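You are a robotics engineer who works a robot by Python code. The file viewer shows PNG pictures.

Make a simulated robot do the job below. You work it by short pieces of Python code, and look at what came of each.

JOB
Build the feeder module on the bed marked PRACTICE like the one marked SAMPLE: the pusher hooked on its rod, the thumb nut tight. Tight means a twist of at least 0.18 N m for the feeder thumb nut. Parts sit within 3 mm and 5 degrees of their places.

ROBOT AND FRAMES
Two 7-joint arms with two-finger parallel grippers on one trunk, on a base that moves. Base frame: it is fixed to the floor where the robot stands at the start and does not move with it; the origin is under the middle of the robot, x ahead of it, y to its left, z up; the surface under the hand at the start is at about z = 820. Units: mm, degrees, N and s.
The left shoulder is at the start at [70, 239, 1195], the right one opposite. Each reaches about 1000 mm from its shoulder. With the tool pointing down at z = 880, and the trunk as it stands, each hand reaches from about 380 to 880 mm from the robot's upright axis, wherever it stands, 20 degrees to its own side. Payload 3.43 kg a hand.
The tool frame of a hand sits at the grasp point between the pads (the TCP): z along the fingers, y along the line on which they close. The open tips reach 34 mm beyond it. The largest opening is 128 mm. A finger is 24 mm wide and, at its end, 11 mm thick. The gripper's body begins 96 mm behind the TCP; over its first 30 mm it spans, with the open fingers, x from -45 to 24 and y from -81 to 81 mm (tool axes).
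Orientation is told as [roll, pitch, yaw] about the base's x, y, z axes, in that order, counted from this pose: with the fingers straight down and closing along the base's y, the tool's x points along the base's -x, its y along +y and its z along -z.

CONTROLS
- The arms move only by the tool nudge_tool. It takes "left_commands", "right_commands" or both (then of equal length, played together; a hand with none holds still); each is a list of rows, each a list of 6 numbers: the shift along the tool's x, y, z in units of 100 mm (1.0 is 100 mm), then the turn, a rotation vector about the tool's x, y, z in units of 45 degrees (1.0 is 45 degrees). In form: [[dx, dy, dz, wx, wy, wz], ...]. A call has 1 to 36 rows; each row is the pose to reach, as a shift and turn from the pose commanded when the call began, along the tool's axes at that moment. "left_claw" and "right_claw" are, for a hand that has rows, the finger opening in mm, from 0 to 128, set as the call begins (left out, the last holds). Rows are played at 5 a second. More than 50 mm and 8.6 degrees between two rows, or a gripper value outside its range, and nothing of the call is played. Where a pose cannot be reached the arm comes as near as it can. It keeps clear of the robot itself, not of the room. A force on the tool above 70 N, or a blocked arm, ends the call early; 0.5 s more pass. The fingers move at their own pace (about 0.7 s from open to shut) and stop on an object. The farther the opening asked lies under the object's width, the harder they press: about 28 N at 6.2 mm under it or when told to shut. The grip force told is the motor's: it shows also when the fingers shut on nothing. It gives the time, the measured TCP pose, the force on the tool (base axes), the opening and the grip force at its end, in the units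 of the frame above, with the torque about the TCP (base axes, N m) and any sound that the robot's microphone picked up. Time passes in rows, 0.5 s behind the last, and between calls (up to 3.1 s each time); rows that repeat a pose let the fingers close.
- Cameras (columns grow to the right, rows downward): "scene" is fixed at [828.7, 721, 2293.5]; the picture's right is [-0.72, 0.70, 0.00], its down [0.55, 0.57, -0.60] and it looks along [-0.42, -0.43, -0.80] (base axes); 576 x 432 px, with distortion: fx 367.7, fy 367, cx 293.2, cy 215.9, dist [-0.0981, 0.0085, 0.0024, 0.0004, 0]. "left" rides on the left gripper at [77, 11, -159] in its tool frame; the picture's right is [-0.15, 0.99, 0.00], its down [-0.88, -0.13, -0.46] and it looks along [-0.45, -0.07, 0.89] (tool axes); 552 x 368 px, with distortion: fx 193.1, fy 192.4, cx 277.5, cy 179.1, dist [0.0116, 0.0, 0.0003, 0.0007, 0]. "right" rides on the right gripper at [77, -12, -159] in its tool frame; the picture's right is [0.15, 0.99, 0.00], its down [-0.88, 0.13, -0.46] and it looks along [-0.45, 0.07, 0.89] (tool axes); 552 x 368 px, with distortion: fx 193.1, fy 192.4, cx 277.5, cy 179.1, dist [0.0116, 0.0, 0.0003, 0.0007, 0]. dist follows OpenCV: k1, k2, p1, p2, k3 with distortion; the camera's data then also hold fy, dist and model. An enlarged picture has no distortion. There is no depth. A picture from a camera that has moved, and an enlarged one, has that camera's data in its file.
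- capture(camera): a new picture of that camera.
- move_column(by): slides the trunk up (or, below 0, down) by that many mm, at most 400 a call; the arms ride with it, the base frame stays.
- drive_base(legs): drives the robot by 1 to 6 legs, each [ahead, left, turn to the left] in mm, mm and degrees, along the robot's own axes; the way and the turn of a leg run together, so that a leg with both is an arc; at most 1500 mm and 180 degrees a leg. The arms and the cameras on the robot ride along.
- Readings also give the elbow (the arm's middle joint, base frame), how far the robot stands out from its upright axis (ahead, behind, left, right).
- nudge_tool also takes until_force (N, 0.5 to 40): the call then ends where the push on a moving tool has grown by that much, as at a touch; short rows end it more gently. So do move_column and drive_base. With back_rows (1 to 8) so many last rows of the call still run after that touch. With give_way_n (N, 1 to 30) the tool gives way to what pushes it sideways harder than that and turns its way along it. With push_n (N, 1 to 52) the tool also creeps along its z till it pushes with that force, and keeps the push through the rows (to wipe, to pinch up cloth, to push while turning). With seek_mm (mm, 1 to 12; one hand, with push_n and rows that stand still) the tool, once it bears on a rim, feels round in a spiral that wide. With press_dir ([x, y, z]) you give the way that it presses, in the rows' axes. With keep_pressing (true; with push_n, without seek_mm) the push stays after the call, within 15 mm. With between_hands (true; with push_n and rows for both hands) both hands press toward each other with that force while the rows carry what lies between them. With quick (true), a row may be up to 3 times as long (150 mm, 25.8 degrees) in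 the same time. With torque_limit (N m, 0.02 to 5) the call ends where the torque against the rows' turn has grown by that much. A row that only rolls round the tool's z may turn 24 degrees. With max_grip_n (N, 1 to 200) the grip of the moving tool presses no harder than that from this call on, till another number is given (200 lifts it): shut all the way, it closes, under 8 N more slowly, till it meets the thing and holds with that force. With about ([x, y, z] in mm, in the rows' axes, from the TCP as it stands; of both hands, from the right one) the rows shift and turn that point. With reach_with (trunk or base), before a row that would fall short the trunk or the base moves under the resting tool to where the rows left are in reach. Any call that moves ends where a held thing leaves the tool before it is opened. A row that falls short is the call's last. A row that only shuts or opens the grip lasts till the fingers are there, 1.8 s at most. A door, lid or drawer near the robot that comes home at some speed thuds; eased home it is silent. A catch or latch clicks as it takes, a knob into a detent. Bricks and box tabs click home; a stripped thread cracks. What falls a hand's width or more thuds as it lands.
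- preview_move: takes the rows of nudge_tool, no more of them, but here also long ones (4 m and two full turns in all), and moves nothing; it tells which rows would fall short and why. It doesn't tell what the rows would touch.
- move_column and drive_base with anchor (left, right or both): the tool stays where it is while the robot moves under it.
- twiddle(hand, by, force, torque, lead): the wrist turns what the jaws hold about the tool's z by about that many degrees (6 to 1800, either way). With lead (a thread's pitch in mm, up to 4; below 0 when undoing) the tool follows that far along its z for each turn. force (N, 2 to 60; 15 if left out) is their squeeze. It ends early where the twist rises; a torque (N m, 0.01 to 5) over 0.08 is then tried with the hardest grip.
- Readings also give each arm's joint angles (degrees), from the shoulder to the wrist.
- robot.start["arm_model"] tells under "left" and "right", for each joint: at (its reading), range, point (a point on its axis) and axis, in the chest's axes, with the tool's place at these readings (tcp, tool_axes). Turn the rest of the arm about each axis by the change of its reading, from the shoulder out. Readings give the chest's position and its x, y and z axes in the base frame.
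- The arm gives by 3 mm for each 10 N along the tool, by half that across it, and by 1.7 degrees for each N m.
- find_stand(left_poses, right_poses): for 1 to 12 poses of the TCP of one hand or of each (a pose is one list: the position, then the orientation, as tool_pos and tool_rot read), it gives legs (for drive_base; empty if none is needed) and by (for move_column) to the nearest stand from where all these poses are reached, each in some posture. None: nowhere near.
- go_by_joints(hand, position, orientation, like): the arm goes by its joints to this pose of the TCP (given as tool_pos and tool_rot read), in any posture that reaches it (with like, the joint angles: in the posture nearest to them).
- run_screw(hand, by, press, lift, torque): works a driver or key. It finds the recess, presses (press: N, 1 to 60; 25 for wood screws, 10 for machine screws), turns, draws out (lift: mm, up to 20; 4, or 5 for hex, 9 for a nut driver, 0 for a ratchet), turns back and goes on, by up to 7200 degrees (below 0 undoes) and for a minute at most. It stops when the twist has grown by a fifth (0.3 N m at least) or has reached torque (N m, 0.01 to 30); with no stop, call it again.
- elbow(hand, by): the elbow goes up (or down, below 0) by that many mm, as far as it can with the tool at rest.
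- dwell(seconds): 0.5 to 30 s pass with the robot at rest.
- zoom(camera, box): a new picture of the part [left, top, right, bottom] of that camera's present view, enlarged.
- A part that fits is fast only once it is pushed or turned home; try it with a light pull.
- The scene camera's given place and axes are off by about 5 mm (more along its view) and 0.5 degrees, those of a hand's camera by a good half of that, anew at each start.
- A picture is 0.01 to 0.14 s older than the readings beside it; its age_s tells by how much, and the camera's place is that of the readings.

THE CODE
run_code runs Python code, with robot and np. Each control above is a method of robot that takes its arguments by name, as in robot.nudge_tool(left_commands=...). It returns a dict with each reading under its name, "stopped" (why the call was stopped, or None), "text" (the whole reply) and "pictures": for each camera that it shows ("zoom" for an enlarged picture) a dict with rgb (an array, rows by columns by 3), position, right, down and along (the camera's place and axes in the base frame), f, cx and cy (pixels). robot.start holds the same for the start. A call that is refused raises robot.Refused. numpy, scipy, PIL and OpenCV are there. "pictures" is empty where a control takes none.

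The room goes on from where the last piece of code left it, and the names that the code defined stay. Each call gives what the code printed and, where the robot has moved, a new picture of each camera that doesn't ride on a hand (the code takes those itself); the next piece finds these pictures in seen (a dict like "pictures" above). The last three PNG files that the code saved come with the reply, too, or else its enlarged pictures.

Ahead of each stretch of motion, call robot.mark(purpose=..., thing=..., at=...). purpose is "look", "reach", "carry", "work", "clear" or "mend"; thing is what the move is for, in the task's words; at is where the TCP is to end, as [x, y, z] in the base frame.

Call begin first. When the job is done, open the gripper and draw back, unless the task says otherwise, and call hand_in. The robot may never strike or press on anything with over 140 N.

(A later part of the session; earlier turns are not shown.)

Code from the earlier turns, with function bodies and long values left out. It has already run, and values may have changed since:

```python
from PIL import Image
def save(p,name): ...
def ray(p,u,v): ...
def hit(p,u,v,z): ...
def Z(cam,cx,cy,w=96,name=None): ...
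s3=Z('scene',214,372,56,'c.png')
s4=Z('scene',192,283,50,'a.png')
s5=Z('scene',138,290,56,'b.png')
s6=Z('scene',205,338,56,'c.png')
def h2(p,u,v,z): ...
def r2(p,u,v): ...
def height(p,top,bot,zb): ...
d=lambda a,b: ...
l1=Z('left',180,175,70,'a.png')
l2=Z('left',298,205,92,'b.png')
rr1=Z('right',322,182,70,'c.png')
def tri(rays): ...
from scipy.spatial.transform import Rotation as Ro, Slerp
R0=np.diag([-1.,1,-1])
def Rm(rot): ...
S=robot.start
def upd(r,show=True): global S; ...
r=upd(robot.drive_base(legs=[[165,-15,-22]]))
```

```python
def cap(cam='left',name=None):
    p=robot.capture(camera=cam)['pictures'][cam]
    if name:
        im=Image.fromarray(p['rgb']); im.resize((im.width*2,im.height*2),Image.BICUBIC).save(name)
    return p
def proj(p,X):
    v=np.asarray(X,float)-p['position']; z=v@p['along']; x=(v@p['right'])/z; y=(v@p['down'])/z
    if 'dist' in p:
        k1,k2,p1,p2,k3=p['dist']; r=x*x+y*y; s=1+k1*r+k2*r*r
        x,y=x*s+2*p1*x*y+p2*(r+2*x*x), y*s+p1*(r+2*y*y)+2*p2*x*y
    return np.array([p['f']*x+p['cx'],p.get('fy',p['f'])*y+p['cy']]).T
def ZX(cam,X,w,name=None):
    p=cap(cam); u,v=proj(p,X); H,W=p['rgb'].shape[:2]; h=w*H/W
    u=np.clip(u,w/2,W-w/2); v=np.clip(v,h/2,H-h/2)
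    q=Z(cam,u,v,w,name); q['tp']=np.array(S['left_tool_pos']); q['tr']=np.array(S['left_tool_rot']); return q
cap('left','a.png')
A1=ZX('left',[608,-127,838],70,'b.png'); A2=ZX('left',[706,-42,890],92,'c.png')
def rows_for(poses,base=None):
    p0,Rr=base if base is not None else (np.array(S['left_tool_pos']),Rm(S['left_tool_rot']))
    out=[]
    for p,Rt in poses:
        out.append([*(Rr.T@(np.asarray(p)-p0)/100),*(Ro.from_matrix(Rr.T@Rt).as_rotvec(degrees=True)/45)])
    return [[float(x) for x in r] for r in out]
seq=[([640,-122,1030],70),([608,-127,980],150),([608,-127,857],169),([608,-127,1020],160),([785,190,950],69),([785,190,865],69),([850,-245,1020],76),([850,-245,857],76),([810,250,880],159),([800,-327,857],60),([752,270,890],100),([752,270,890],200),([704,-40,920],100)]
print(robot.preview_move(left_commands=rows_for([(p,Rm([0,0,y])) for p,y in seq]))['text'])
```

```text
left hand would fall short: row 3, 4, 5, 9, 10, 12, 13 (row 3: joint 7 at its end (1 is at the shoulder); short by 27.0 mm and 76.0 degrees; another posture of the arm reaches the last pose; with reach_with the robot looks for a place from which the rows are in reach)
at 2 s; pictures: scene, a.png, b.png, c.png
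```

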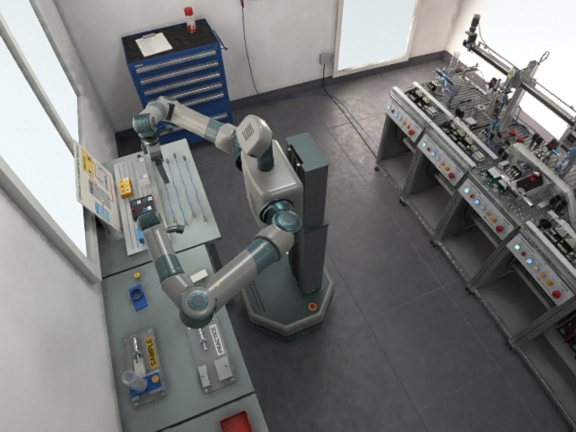

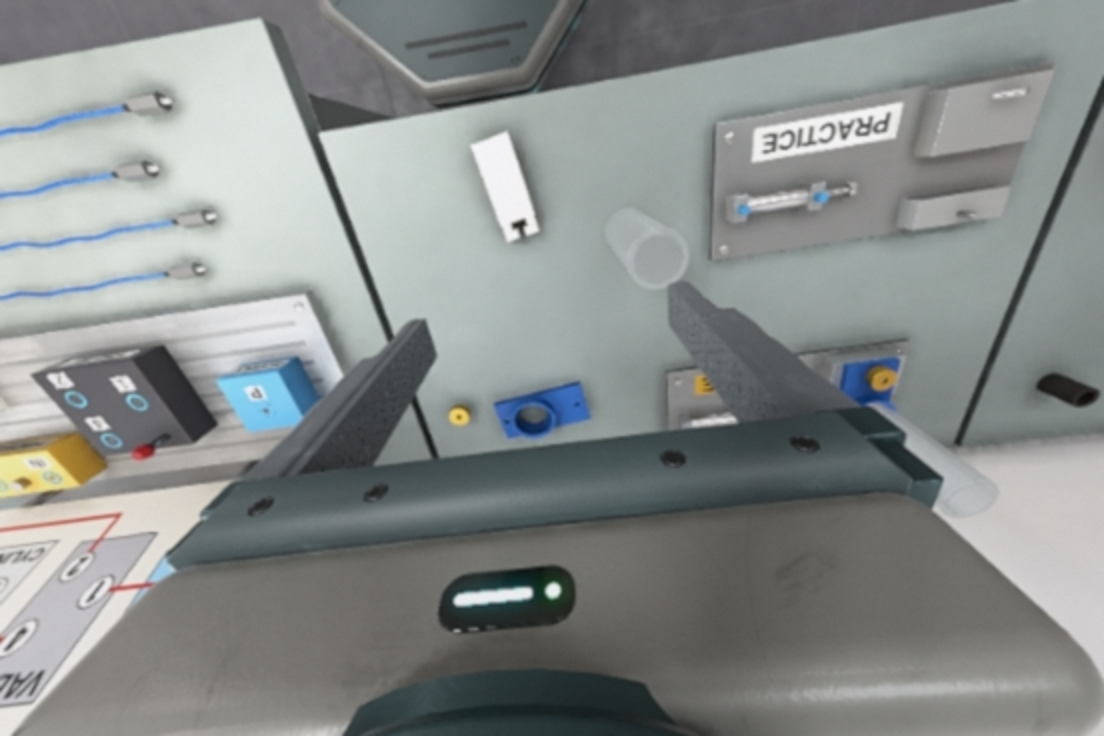

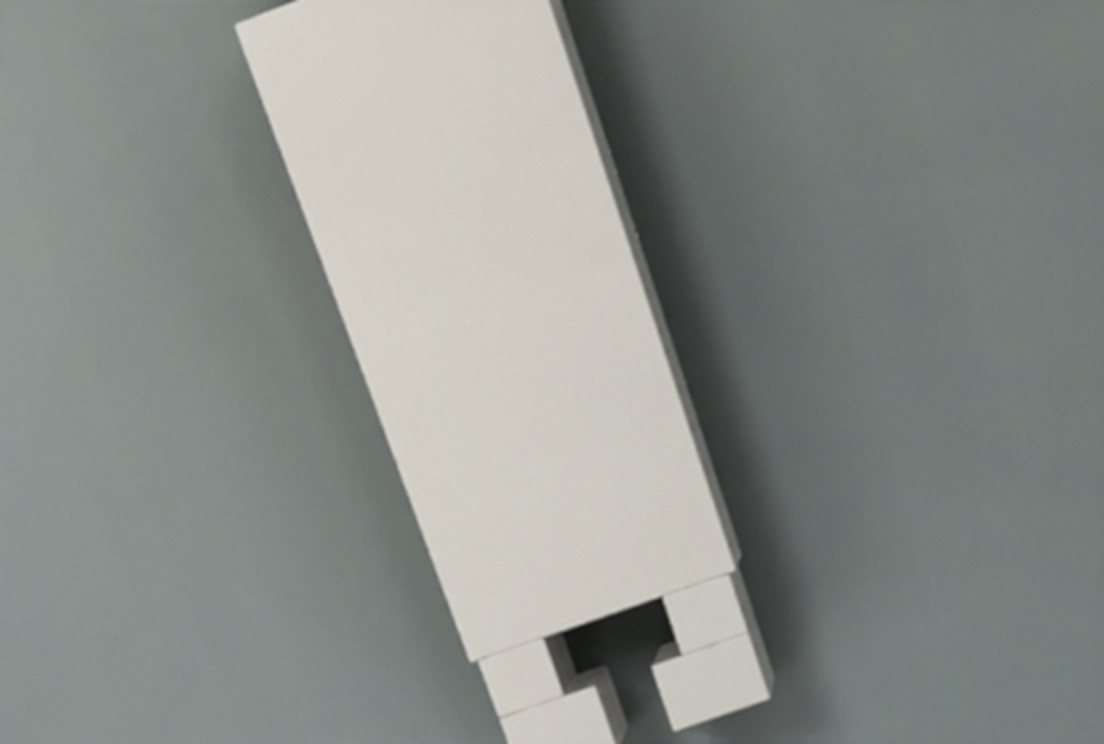

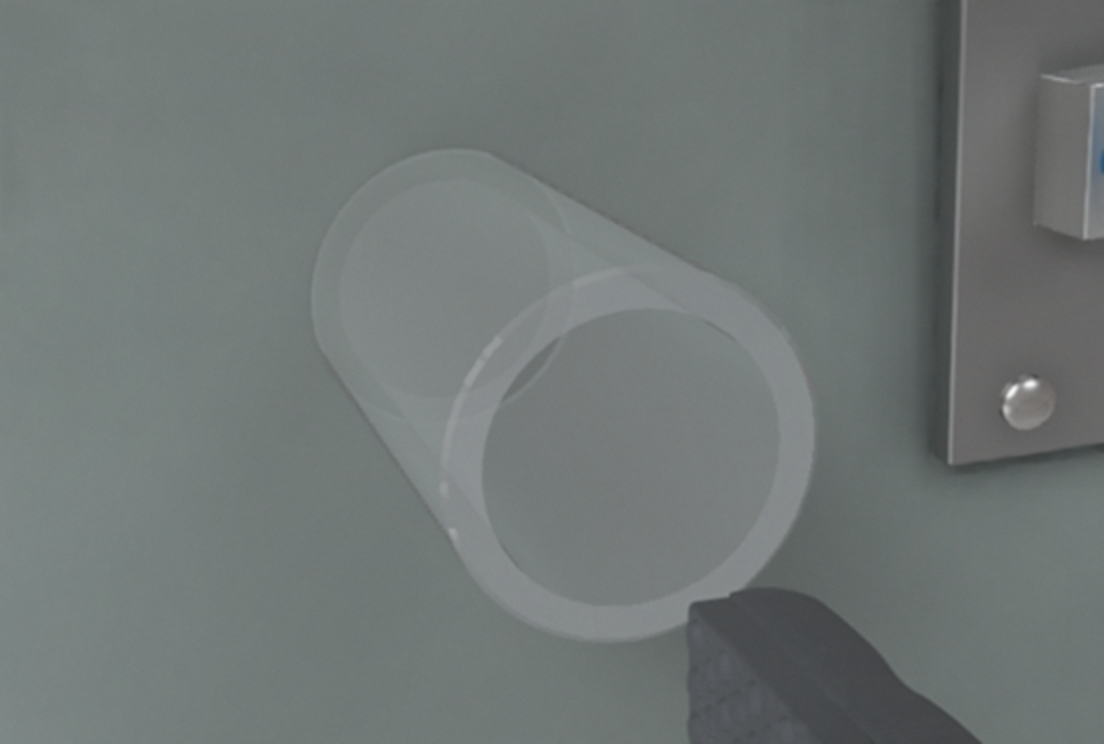

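```python
def rows_for(poses,base=None):
    p0,Rr=base if base is not None else (np.array(S['left_tool_pos']),Rm(S['left_tool_rot']))
    out=[];prev=np.zeros(3)
    for p,Rt in poses:
        v=Ro.from_matrix(Rr.T@Rt).as_rotvec(degrees=True); n=np.linalg.norm(v)
        if n>1e-6:
            v2=v*(n-360)/n
            if np.linalg.norm(v2-prev)<np.linalg.norm(v-prev): v=v2
        prev=v
        out.append([*(Rr.T@(np.asarray(p)-p0)/100),*(v/45)])
    return [[float(x) for x in r] for r in out]
print(robot.preview_move(left_commands=rows_for([(p,Rm([0,0,y])) for p,y in seq[:12]]))['text'])
A1=ZX('left',[608,-127,838],92,'a.png'); A3=ZX('left',[765,140,838],80,'b.png'); A4=ZX('left',[790,250,845],125,'c.png')
```

```text
every row is in reach
at 2 s; pictures: scene, a.png, b.png, c.png
```

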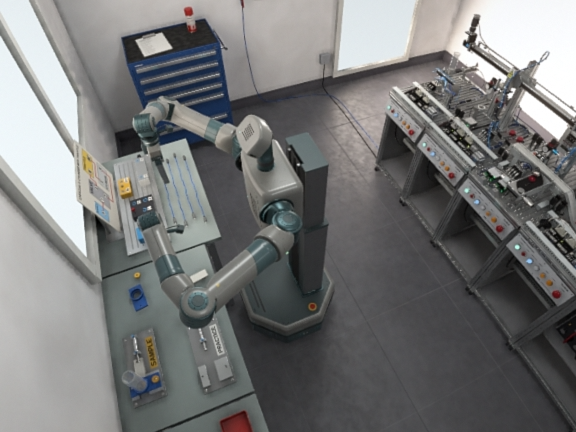

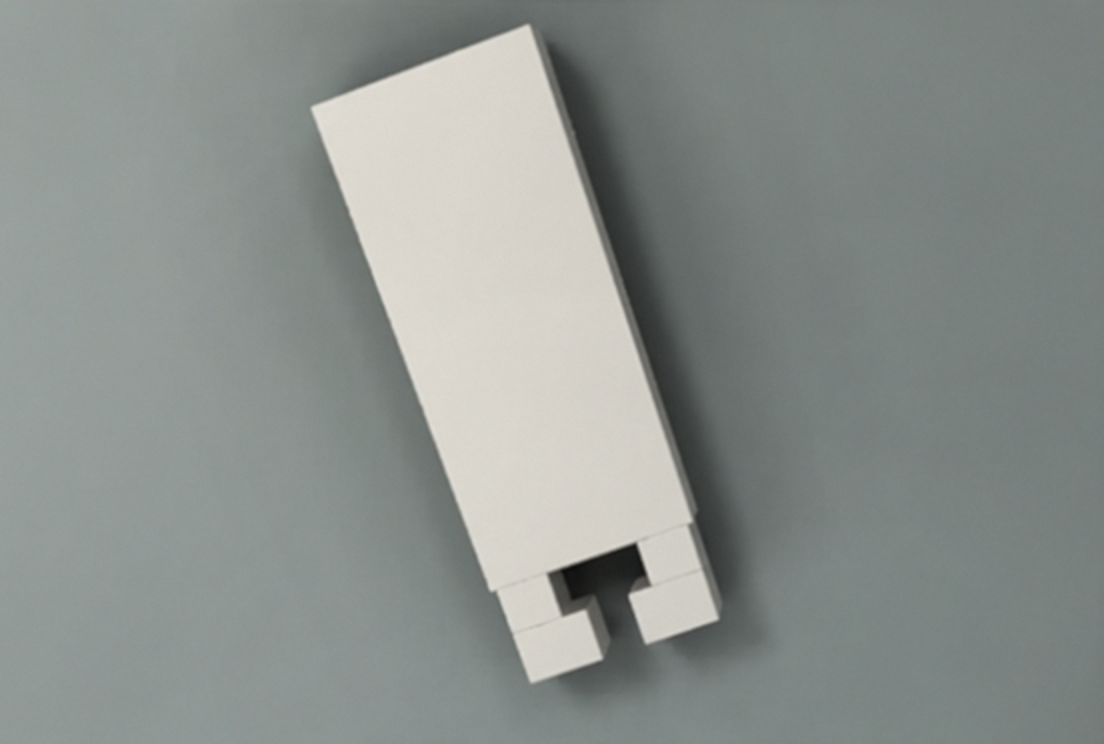

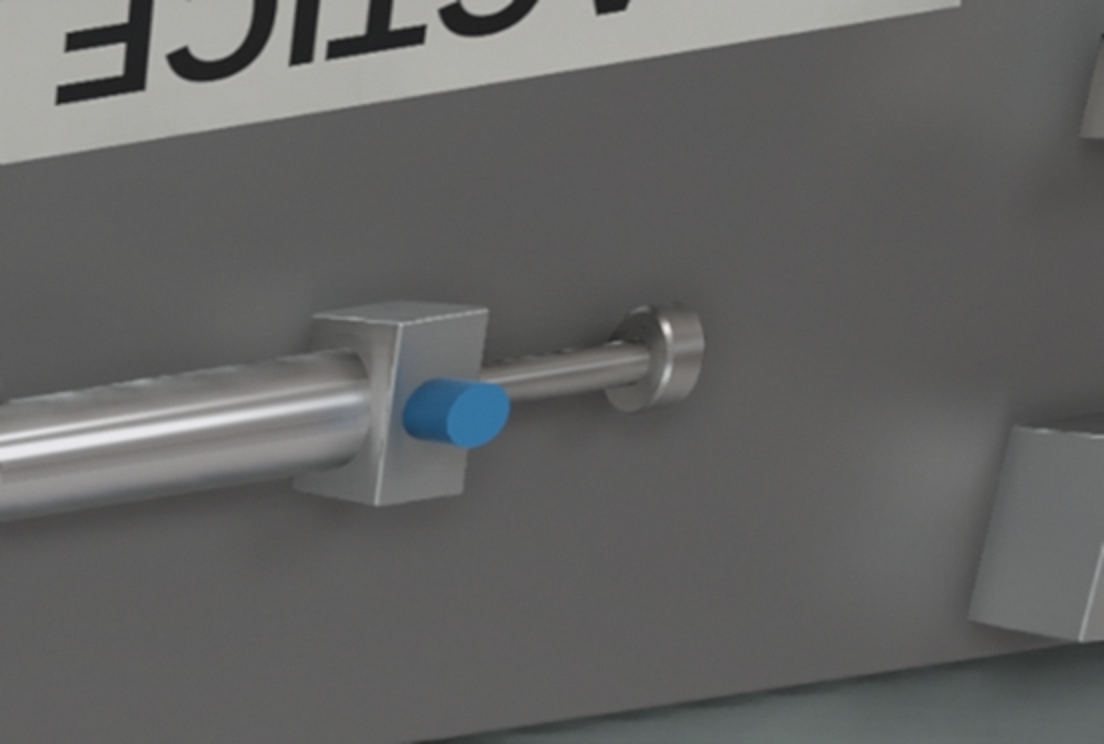

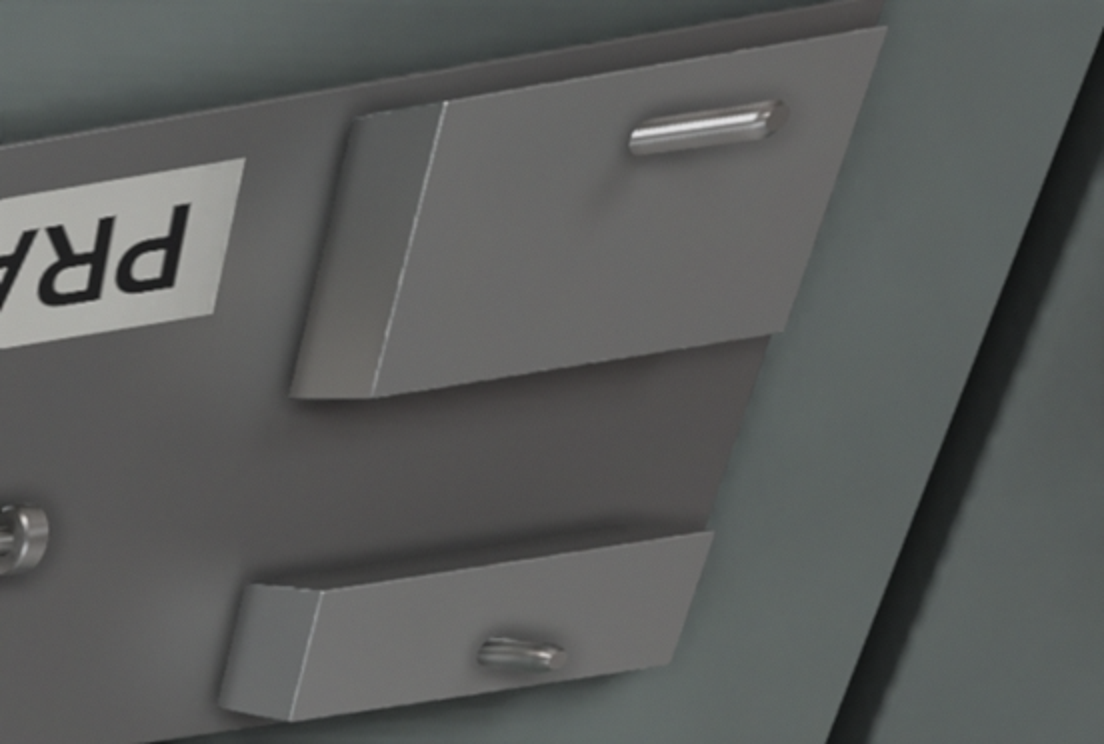

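```python
A5=ZX('left',[840,-260,830],92,'a.png'); A6=ZX('left',[712,145,828],110,'b.png'); A7=ZX('left',[975,135,860],60,'c.png')
```

```text
at 2 s; pictures: a.png, b.png, c.png
```

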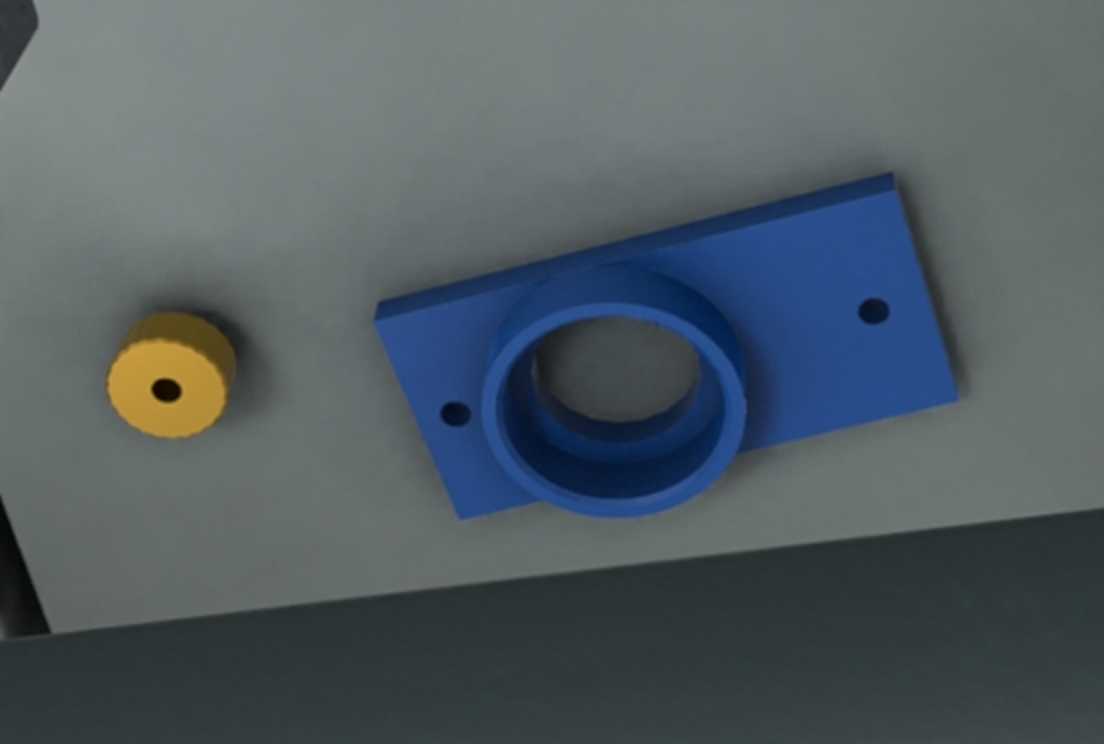

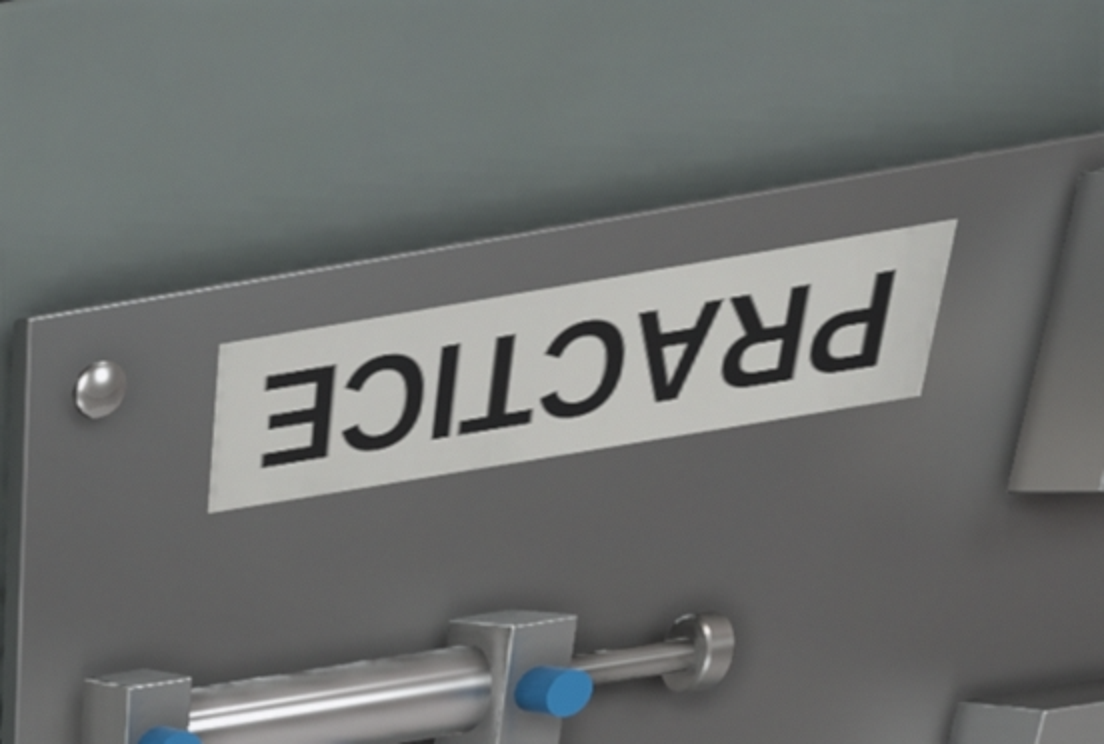

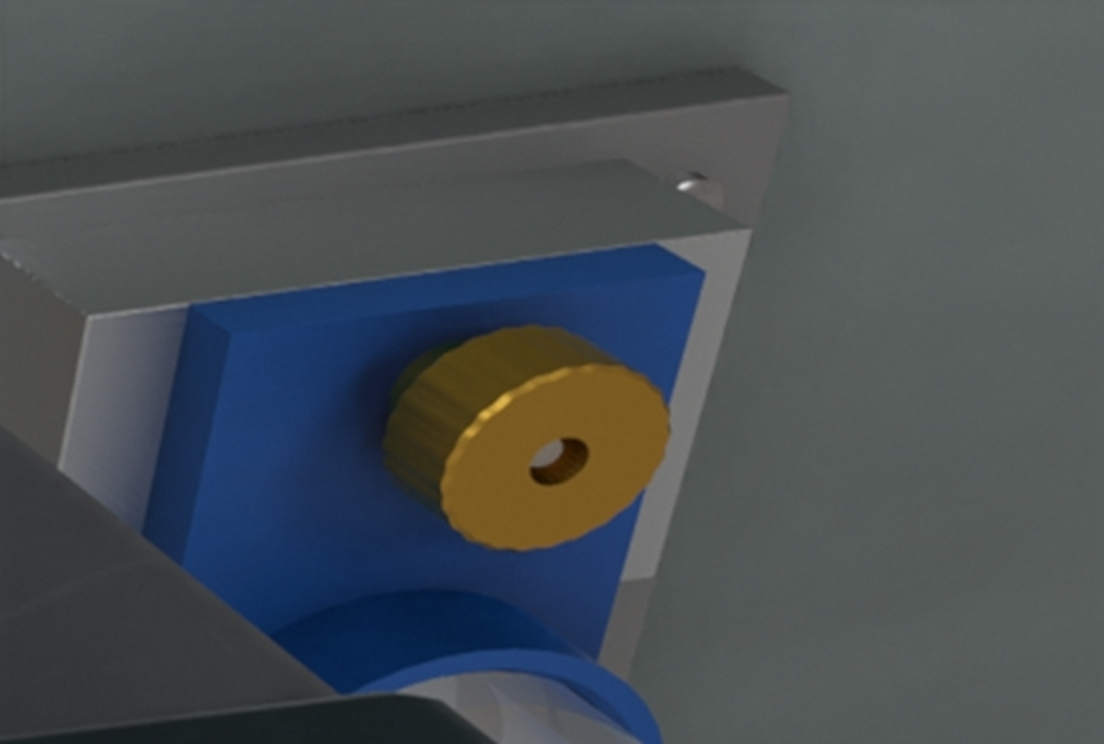

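```python
from scipy.optimize import least_squares
for p in (l1,l2): p['tp']=np.array(robot.start['left_tool_pos']);p['tr']=np.array(robot.start['left_tool_rot'])
OBS=[]
def ob(stop,p,**pts):
    for k,uv in pts.items(): OBS.append((stop,p,k,uv))
ob('scene',s4,pA=(873,114),pB=(947,248),pC=(596,434),pD=(524,295),pE=(450,338),pF=(518,471))
ob('scene',s6,L1=(798,140),L2=(668,191),L3=(976,729),L4=(839,786),port=(524,458))
ob('scene',s3,k0=(264,342),k1=(398,287),k2=(503,689),k3=(366,750),k4=(585,208),k5=(833,104),k6=(950,497),k7=(696,606),stud=(813,287),pin=(341,503))
ob('scene',s5,b0=(384,427),b1=(629,310),b2=(780,723),b3=(527,847),hs=(638,740),nut=(566,134))
ob('L0',l1,pA=(320,199),pB=(575,213)); ob('L0',l2,L1=(279,232),L2=(251,341),L3=(868,346),L4=(826,449))
ob('A',A1,pA=(311,107),pB=(530,24),pC=(693,522),pD=(490,592),pE=(531,683),pF=(719,618))
ob('A',A3,port=(478,414)); ob('A',A6,L1=(219,345),L2=(208,514),L3=(958,218),L4=(920,396))
ob('A',A4,k0=(291,721),k1=(323,592),k2=(713,531),k3=(671,661),k4=(372,397),k5=(446,101),k6=(886,26),k7=(784,331),stud=(778,117),pin=(557,657))
ob('A',A5,b0=(460,520),b1=(374,321),b2=(895,190),b3=(958,400),hs=(874,311),nut=(167,390))
def camfix(stop,p,C):
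    """corrected origin and the rotation to apply to rays"""
    if stop=='scene': return p['position']+C['scene'][:3], Ro.from_rotvec(C['scene'][3:],degrees=True).as_matrix()
    Rt=Rm(p['tr']); m=C['mount']; n=C.get(stop,np.zeros(6))
    Rn=Ro.from_rotvec(n[3:],degrees=True).as_matrix()
    o=p['tp']+n[:3]+Rn@(p['position']-p['tp']+Rt@m[:3])
    return o, Rn@Ro.from_rotvec(Rt@m[3:],degrees=True).as_matrix()
LEVEL=[['pA','pB','pC','pD','pE','pF'],['L1','L2','L3','L4'],['k%d'%i for i in range(8)],['b0','b1','b2','b3','hs']]
EXTRA=[]
def BA(verbose=True):
    global C,X
    names=sorted({o[2] for o in OBS}); stops=['mount']+sorted({o[0] for o in OBS})
    D=[r2(p,*uv) for _,p,_,uv in OBS]
    names=[n for n in names if len({o[0] for o in OBS if o[2]==n})>1]
    X0=np.array([tri([D[i] for i,o in enumerate(OBS) if o[2]==n])[0] for n in names])
    sig={s:np.array([.3]*3+[.08]*3) for s in stops}; sig['mount']=np.array([2.5]*3+[.3]*3); sig['scene']=np.array([6.]*3+[.5]*3); sig['L0']=np.array([2,2,.5,.1,.1,.2])
    def un(x): return {s:x[6*i:6*i+6] for i,s in enumerate(stops)}, dict(zip(names,x[6*len(stops):].reshape(-1,3)))
    def res(x):
        C,X=un(x); out=[]; cache={}
        for (s,p,n,uv),(o,dd) in zip(OBS,D):
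            if n not in X: continue
            if s not in cache: cache[s]=camfix(s,p,C)
            o2,Rc=cache[s]
            out+=list(np.cross(X[n]-o2,Rc@dd)/(0.35 if s=='scene' else 0.2))
        for s in stops: out+=list(C[s]/sig[s])
        for g in LEVEL:
            zz=np.array([X[n][2] for n in g if n in X]); out+=list((zz-zz.mean())/.05)
        for f in EXTRA: out+=list(f(C,X))
        return np.array(out)
    so=least_squares(res,np.r_[np.zeros(6*len(stops)),X0.ravel()])
    C,X=un(so.x); sd,sx=un(np.sqrt(np.diag(np.linalg.inv(so.jac.T@so.jac))))
    print('cost',so.cost,len(so.fun),'max',np.abs(so.fun).max())
    with np.printoptions(precision=2):
        for s in stops: print(s,C[s],sd[s] if s=='mount' else '')
        if verbose:
            for n in names: print(n,X[n],sx[n])
BA()
def cr(stop,p,u,v):
    o,Rc=camfix(stop,p,C); return o,Rc@r2(p,u,v)[1]
def ch(stop,p,u,v,z):
    o,dd=cr(stop,p,u,v); return o+dd*(z-o[2])/dd[2]
print('tube top',tri([cr('scene',s4,382,647),cr('A',A2,631,457)]), 'ring',tri([cr('scene',s5,543,503),cr('A',A5,612,407)]))
```

```text
cost 9.0538551726398 227 max 1.1824447449674025
mount [-0.84  1.33 -0.75 -0.27  0.01  0.09] [2.22 2.19 2.43 0.11 0.13 0.21]
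A [ 0.05 -0.02 -0.11  0.03 -0.01 -0.  ] 
L0 [-1.83  0.9   0.32 -0.03  0.   -0.03] 
scene [-3.27  0.07 -4.33 -0.16 -0.46 -0.33] 
L1 [680.21  97.66 824.88] [2.51 2.39 3.33]
L2 [706.37  87.49 824.88] [2.54 2.41 3.33]
L3 [727.71 219.13 824.88] [2.72 2.59 3.33]
L4 [753.89 208.81 824.88] [2.75 2.61 3.33]
b0 [ 869.01 -299.55  823.95] [2.88 2.86 3.41]
b1 [ 814.55 -286.1   823.96] [2.75 2.75 3.41]
b2 [ 842.37 -173.4   823.96] [2.73 2.62 3.41]
b3 [ 896.62 -186.94  823.95] [2.87 2.73 3.41]
hs [ 866.73 -191.75  823.96] [2.8  2.68 3.41]
k0 [839.43 197.34 845.04] [2.86 2.68 3.28]
k1 [814.38 207.23 845.03] [2.82 2.66 3.28]
k2 [843.28 281.   845.03] [2.99 2.83 3.28]
k3 [868.14 271.67 845.03] [3.03 2.85 3.28]
k4 [779.22 221.01 845.03] [2.77 2.64 3.28]
k5 [731.65 239.68 845.03] [2.73 2.62 3.28]
k6 [760.84 313.67 845.02] [2.89 2.8  3.28]
k7 [808.41 295.12 845.03] [2.94 2.81 3.28]
nut [ 801.91 -329.15  834.18] [2.8  2.85 3.51]
pA [ 559.96 -136.37  834.58] [2.37 2.34 3.38]
pB [ 567.52 -101.14  834.58] [2.36 2.31 3.38]
pC [ 640.85 -116.93  834.58] [2.4  2.35 3.38]
pD [ 633.26 -152.21  834.58] [2.41 2.39 3.38]
pE [ 649.15 -154.45  834.58] [2.42 2.4  3.38]
pF [ 656.16 -121.11  834.58] [2.42 2.37 3.38]
pin [845.32 237.45 860.21] [2.91 2.75 3.26]
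port [761.68 124.39 854.83] [2.63 2.49 3.26]
stud [757.16 272.28 869.5 ] [2.8  2.7  3.22]
tube top (array([706.2, -42.1, 950.4]), [0.35, 0.35]) ring (array([ 852.6, -248.7,  836.2]), [0.21, 0.21])
at 2 s; pictures: none, as the robot has not moved
```

```python
from scipy.interpolate import BSpline
def cur(): return np.array(S['left_tool_pos'],float), np.array(S['left_tool_rot'],float)
def plan(way,step=38,turn=8.0,nmin=2):
    """way: list of (pos, yaw) or (pos,[r,p,y]); a quadratic B-spline from the present pose, eased at both ends"""
    p0,r0=cur()
    W=[np.r_[p,([0,0,y] if np.isscalar(y) else y)] for p,y in way]
    y0=r0[2]
    if 'YAW' in globals(): y0+=360*round((YAW-y0)/360)
    W=np.array([np.r_[p0,r0[:2],y0]]+W,float)
    k=min(2,len(W)-1); kn=np.r_[[0]*k,np.linspace(0,1,len(W)-k+1),[1]*k]
    Q=BSpline(kn,W,k)(np.linspace(0,1,600)); dq=np.diff(Q,axis=0)
    s=np.r_[0,np.cumsum(np.maximum(np.linalg.norm(dq[:,:3],axis=1)/step,np.linalg.norm(dq[:,3:],axis=1)/turn)+1e-9)]
    n=nmin
    while True:
        v=np.minimum(1,np.minimum(np.arange(1,n+1)/2.5,np.arange(n,0,-1)/3.))
        if v.sum()>=s[-1]: break
        n+=1
    t=np.cumsum(v)/v.sum()*s[-1]
    return np.array([np.interp(t,s,Q[:,i]) for i in range(6)]).T
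def go(way,claw=None,step=38,turn=8.0,nmin=2,hold=0,**kw):
    global YAW
    Q=plan(way,step,turn,nmin); rows=rows_for([(q[:3],Rm(q[3:])) for q in Q]); rows+= [rows[-1]]*hold
    pv=robot.preview_move(left_commands=rows)['text']
    if 'every row' not in pv: print(pv); raise RuntimeError('short')
    if claw is not None: kw['left_claw']=claw
    r=upd(robot.nudge_tool(left_commands=rows,**kw)); YAW=Q[-1,5]
    return r
YAW=-21.6
robot.mark(purpose='reach',thing='pusher',at=[608,-128,853])
r=go([([615,-128,1040],80),([608.2,-128.3,950],160),([608.2,-128.3,895],167.8)],claw=60,hold=1)
cap('left','a.png')
B1=ZX('left',[612,-129,835],150,'b.png'); B2=ZX('left',[840,-260,826],200,'c.png')
```

```text
t 8.5 stopped: None | pos [605.2, -128.4, 894.8] rot [0.0, 0.2, 167.8] F [-0.6, 0.2, 1.0] T [0.02, 0.01, 0.02] w 59.9 gf 0.1 q [95.1, 28.3, -107.0, 127.5, -95.8, 75.8, 108.7]
{"left joints allow a turn about the tool's z of": [280.0, -60.0]}
at 9 s; pictures: scene, a.png, b.png, c.png
```

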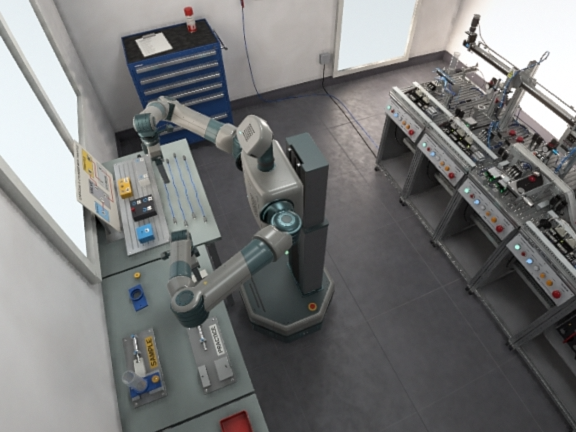

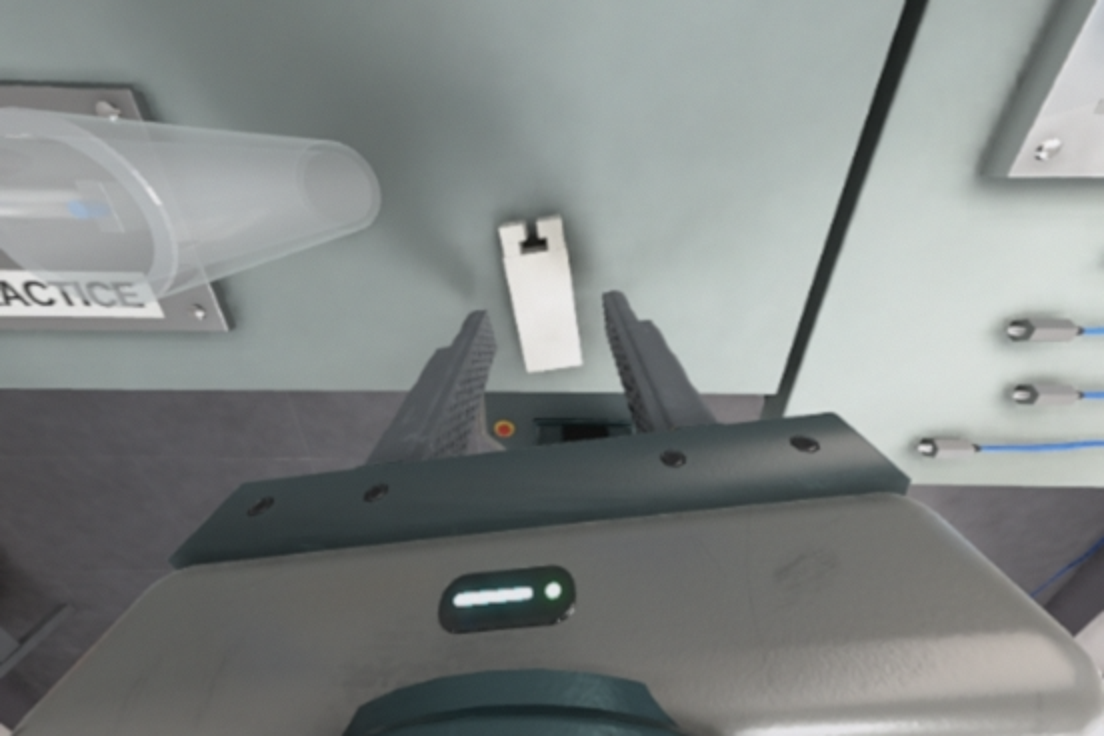

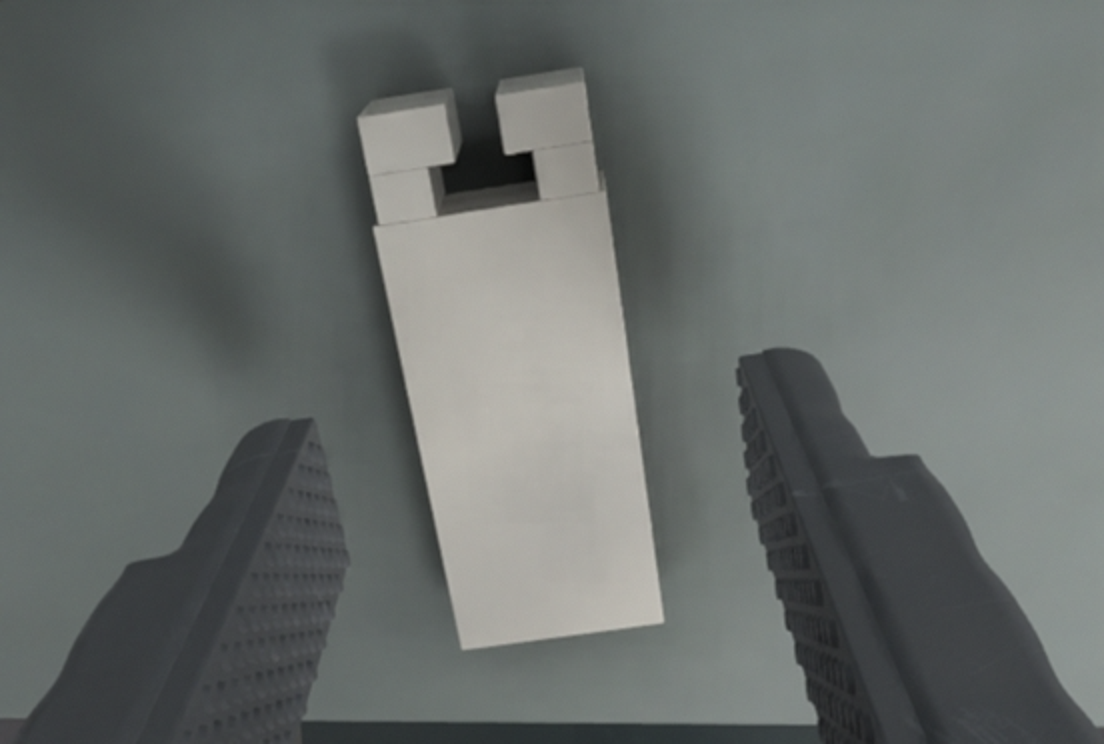

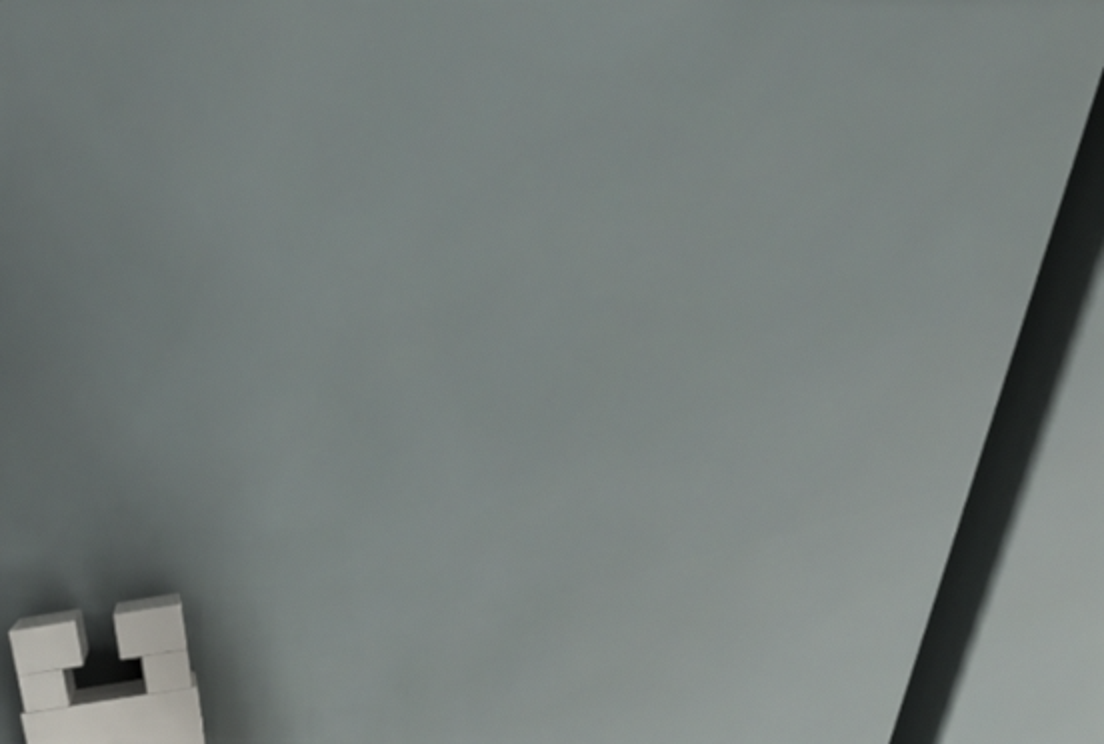

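```python
ob('B',B1,pF=(358,117),pE=(585,81),pC=(373,227),pD=(606,190),pB=(462,650),pA=(664,622))
BA()
def tool_pt(p,u,v,zt):
    """pixel -> point in tool frame at tool z"""
    o,Rc=camfix('none',p,C); dd=Rc@r2(p,u,v)[1]; Rt=Rm(p['tr'])
    o=Rt.T@(o-p['tp']); dd=Rt.T@dd
    return o+dd*(zt-o[2])/dd[2]
for uv in [(314,418),(350,560),(741,356)]: print(tool_pt(B1,*uv,34))
B3=ZX('left',[690,90,825],130,'a.png')
tp=cur()[0];Rt=Rm(cur()[1])
B4=ZX('left',tp+Rt@[0,0,34],92,'b.png')
B5=ZX('left',[643,-136,835],70,'c.png')
```

```text
cost 10.396945965556458 251 max 1.213900471607628
mount [-0.85  2.88 -0.83 -0.29 -0.01  0.05] [0.66 0.61 2.39 0.11 0.12 0.2 ]
A [ 0.04  0.   -0.09  0.03 -0.01 -0.02] 
B [-0.01 -0.01 -0.03 -0.   -0.    0.01] 
L0 [-1.16  0.39  0.36 -0.04 -0.01 -0.02] 
scene [-3.15  0.19 -4.79 -0.14 -0.46 -0.3 ] 
L1 [680.78  99.07 825.59] [0.86 0.7  2.86]
L2 [706.91  88.92 825.59] [0.85 0.7  2.86]
L3 [728.17 220.43 825.59] [1.28 1.05 2.86]
L4 [754.33 210.14 825.59] [1.27 1.06 2.86]
b0 [ 869.55 -297.58  824.57] [1.02 1.07 2.97]
b1 [ 815.13 -284.17  824.58] [0.87 0.9  2.97]
b2 [ 842.9  -171.6   824.58] [0.75 0.82 2.97]
b3 [ 897.1  -185.11  824.57] [0.92 1.01 2.97]
hs [ 867.24 -189.91  824.58] [0.83 0.91 2.97]
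k0 [839.78 198.72 845.77] [1.3  1.21 2.87]
k1 [814.75 208.57 845.76] [1.3  1.18 2.87]
k2 [843.59 282.29 845.76] [1.56 1.41 2.87]
k3 [868.44 272.99 845.76] [1.56 1.44 2.87]
k4 [779.62 222.32 845.76] [1.3  1.15 2.87]
k5 [732.09 240.94 845.76] [1.33 1.13 2.87]
k6 [761.22 314.87 845.75] [1.6  1.36 2.87]
k7 [808.75 296.37 845.76] [1.57 1.38 2.87]
nut [ 802.54 -327.2   834.74] [1.01 1.1  3.09]
pA [ 560.81 -134.69  835.29] [0.48 0.41 2.79]
pB [568.3  -99.51 835.3 ] [0.46 0.39 2.79]
pC [ 641.52 -115.2   835.3 ] [0.35 0.3  2.79]
pD [ 634.01 -150.45  835.29] [0.37 0.32 2.79]
pE [ 649.85 -152.78  835.29] [0.36 0.33 2.79]
pF [ 656.9  -119.52  835.29] [0.34 0.31 2.79]
pin [845.64 238.78 860.92] [1.42 1.32 2.87]
port [762.14 125.8  855.52] [0.99 0.89 2.83]
stud [757.56 273.51 870.2 ] [1.45 1.25 2.83]
[ 12.  -30.7  34. ]
[-10.9 -30.4  34. ]
[12.1 31.1 34. ]
at 9 s; pictures: a.png, b.png, c.png
```

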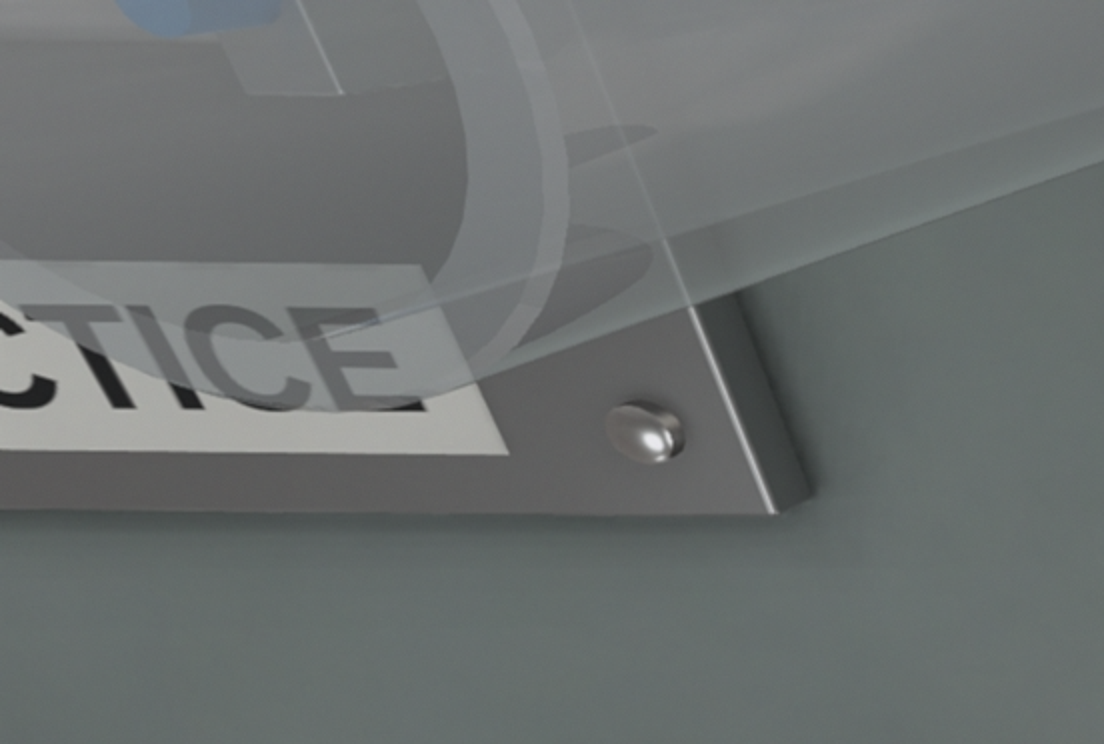

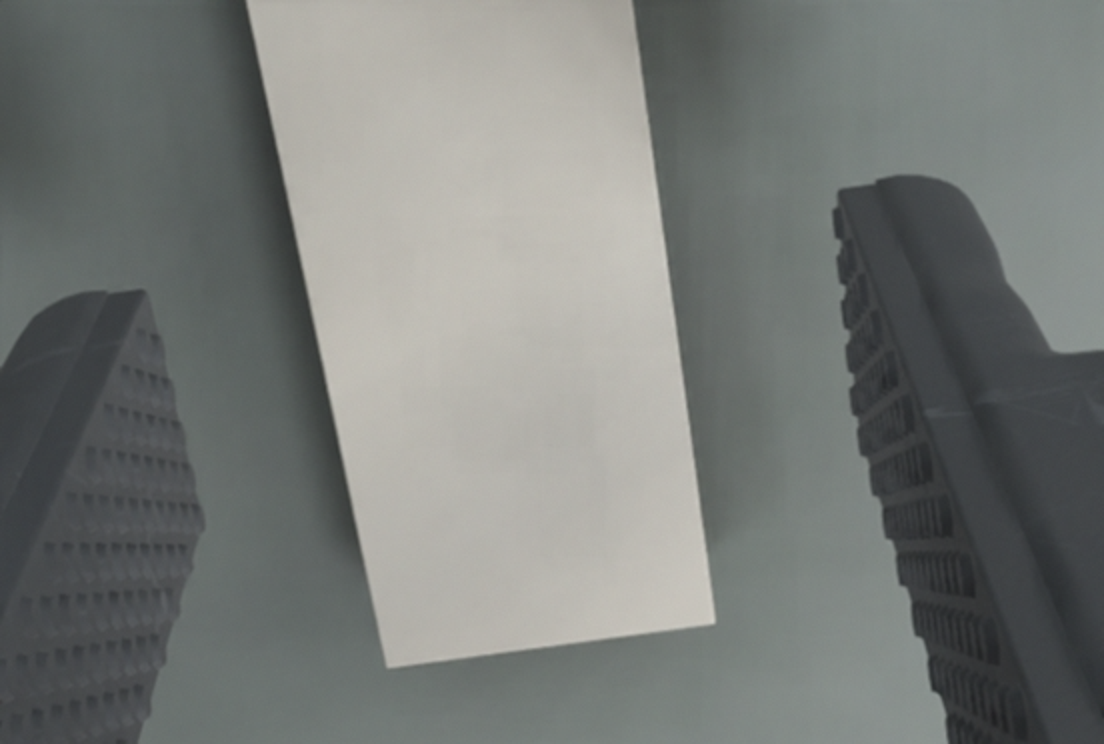

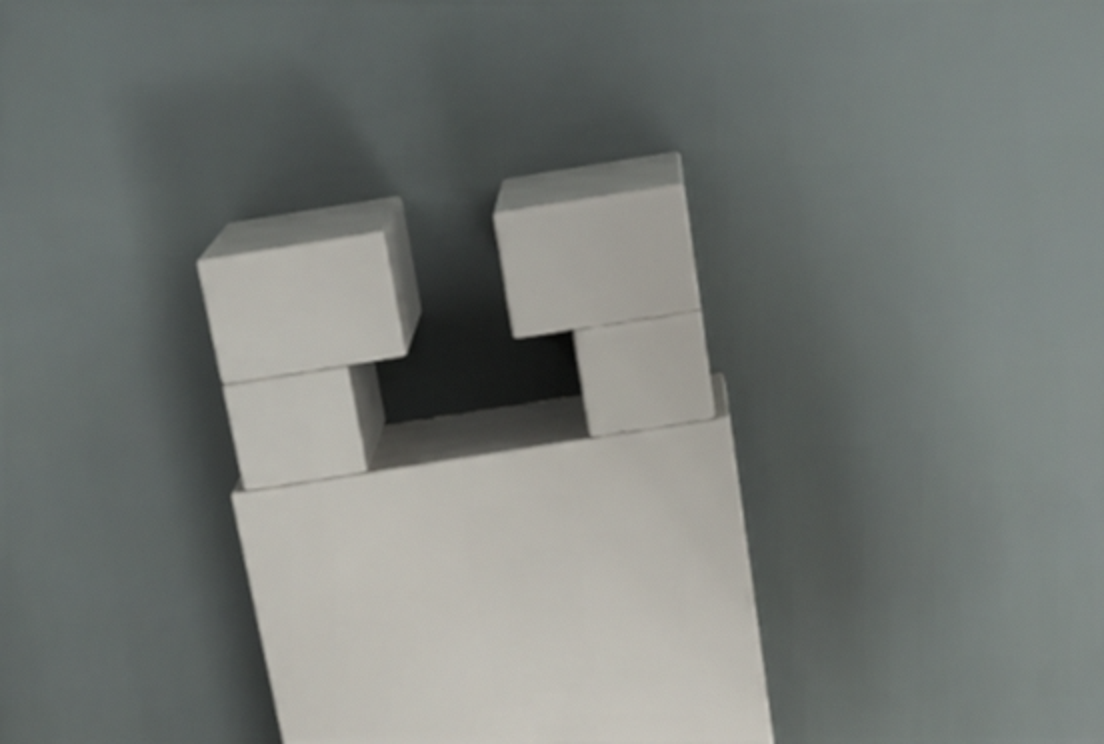

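```python
ob('B',B3,L1=(509,455),L2=(421,265)); BA(False)
print(X['pA'],X['L1'])
robot.mark(purpose='reach',thing='pusher',at=[609,-126.6,855])
r=go([([609,-126.6,880],167.85),([609,-126.6,855],167.85)],step=12,until_force=6)
def grip(w,**kw): return upd(robot.nudge_tool(left_commands=[[0]*6],left_claw=w,**kw))
if not r['stopped']: r=grip(0,max_grip_n=30)
tp=cur()[0];Rt=Rm(cur()[1])
G1=ZX('left',tp+Rt@[3,0,20],180,'a.png')
```

```text
cost 10.752407032791346 257 max 1.2776786674495662
mount [-0.88  2.72 -0.87 -0.33 -0.01  0.06] [0.64 0.45 2.39 0.08 0.11 0.2 ]
A [ 0.04  0.01 -0.09  0.03 -0.   -0.  ] 
B [-0.01 -0.01 -0.05 -0.02 -0.   -0.  ] 
L0 [-1.09  0.33  0.4  -0.04 -0.01 -0.02] 
scene [-3.76 -0.65 -5.01 -0.12 -0.48 -0.3 ] 
[ 560.8 -134.6  835.3] [680.7  99.1 825.9]
t 10.9 stopped: None | pos [610.1, -124.1, 855.7] rot [0.1, -0.5, 167.8] F [-0.8, -0.4, -0.8] T [0.0, 0.01, 0.01] w 59.9 gf 0.0 q [91.3, 28.6, -109.7, 125.3, -100.1, 73.6, 107.3]
{"left joints allow a turn about the tool's z of": [280.0, -70.0]}
t 11.9 stopped: None | pos [609.7, -124.6, 856.1] rot [0.0, -0.4, 167.7] F [-0.5, -0.3, 0.7] T [-0.01, -0.01, 0.0] w 35.1 gf 28.6 q [91.3, 28.5, -109.6, 125.4, -100.2, 73.7, 107.5]
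{'left_mean force': [0.29, 0.25, 0.29], 'right_mean force': [-0.11, 0.18, -0.35], "left joints allow a turn about the tool's z of": [280.0, -70.0]}
at 12 s; pictures: scene, a.png
```

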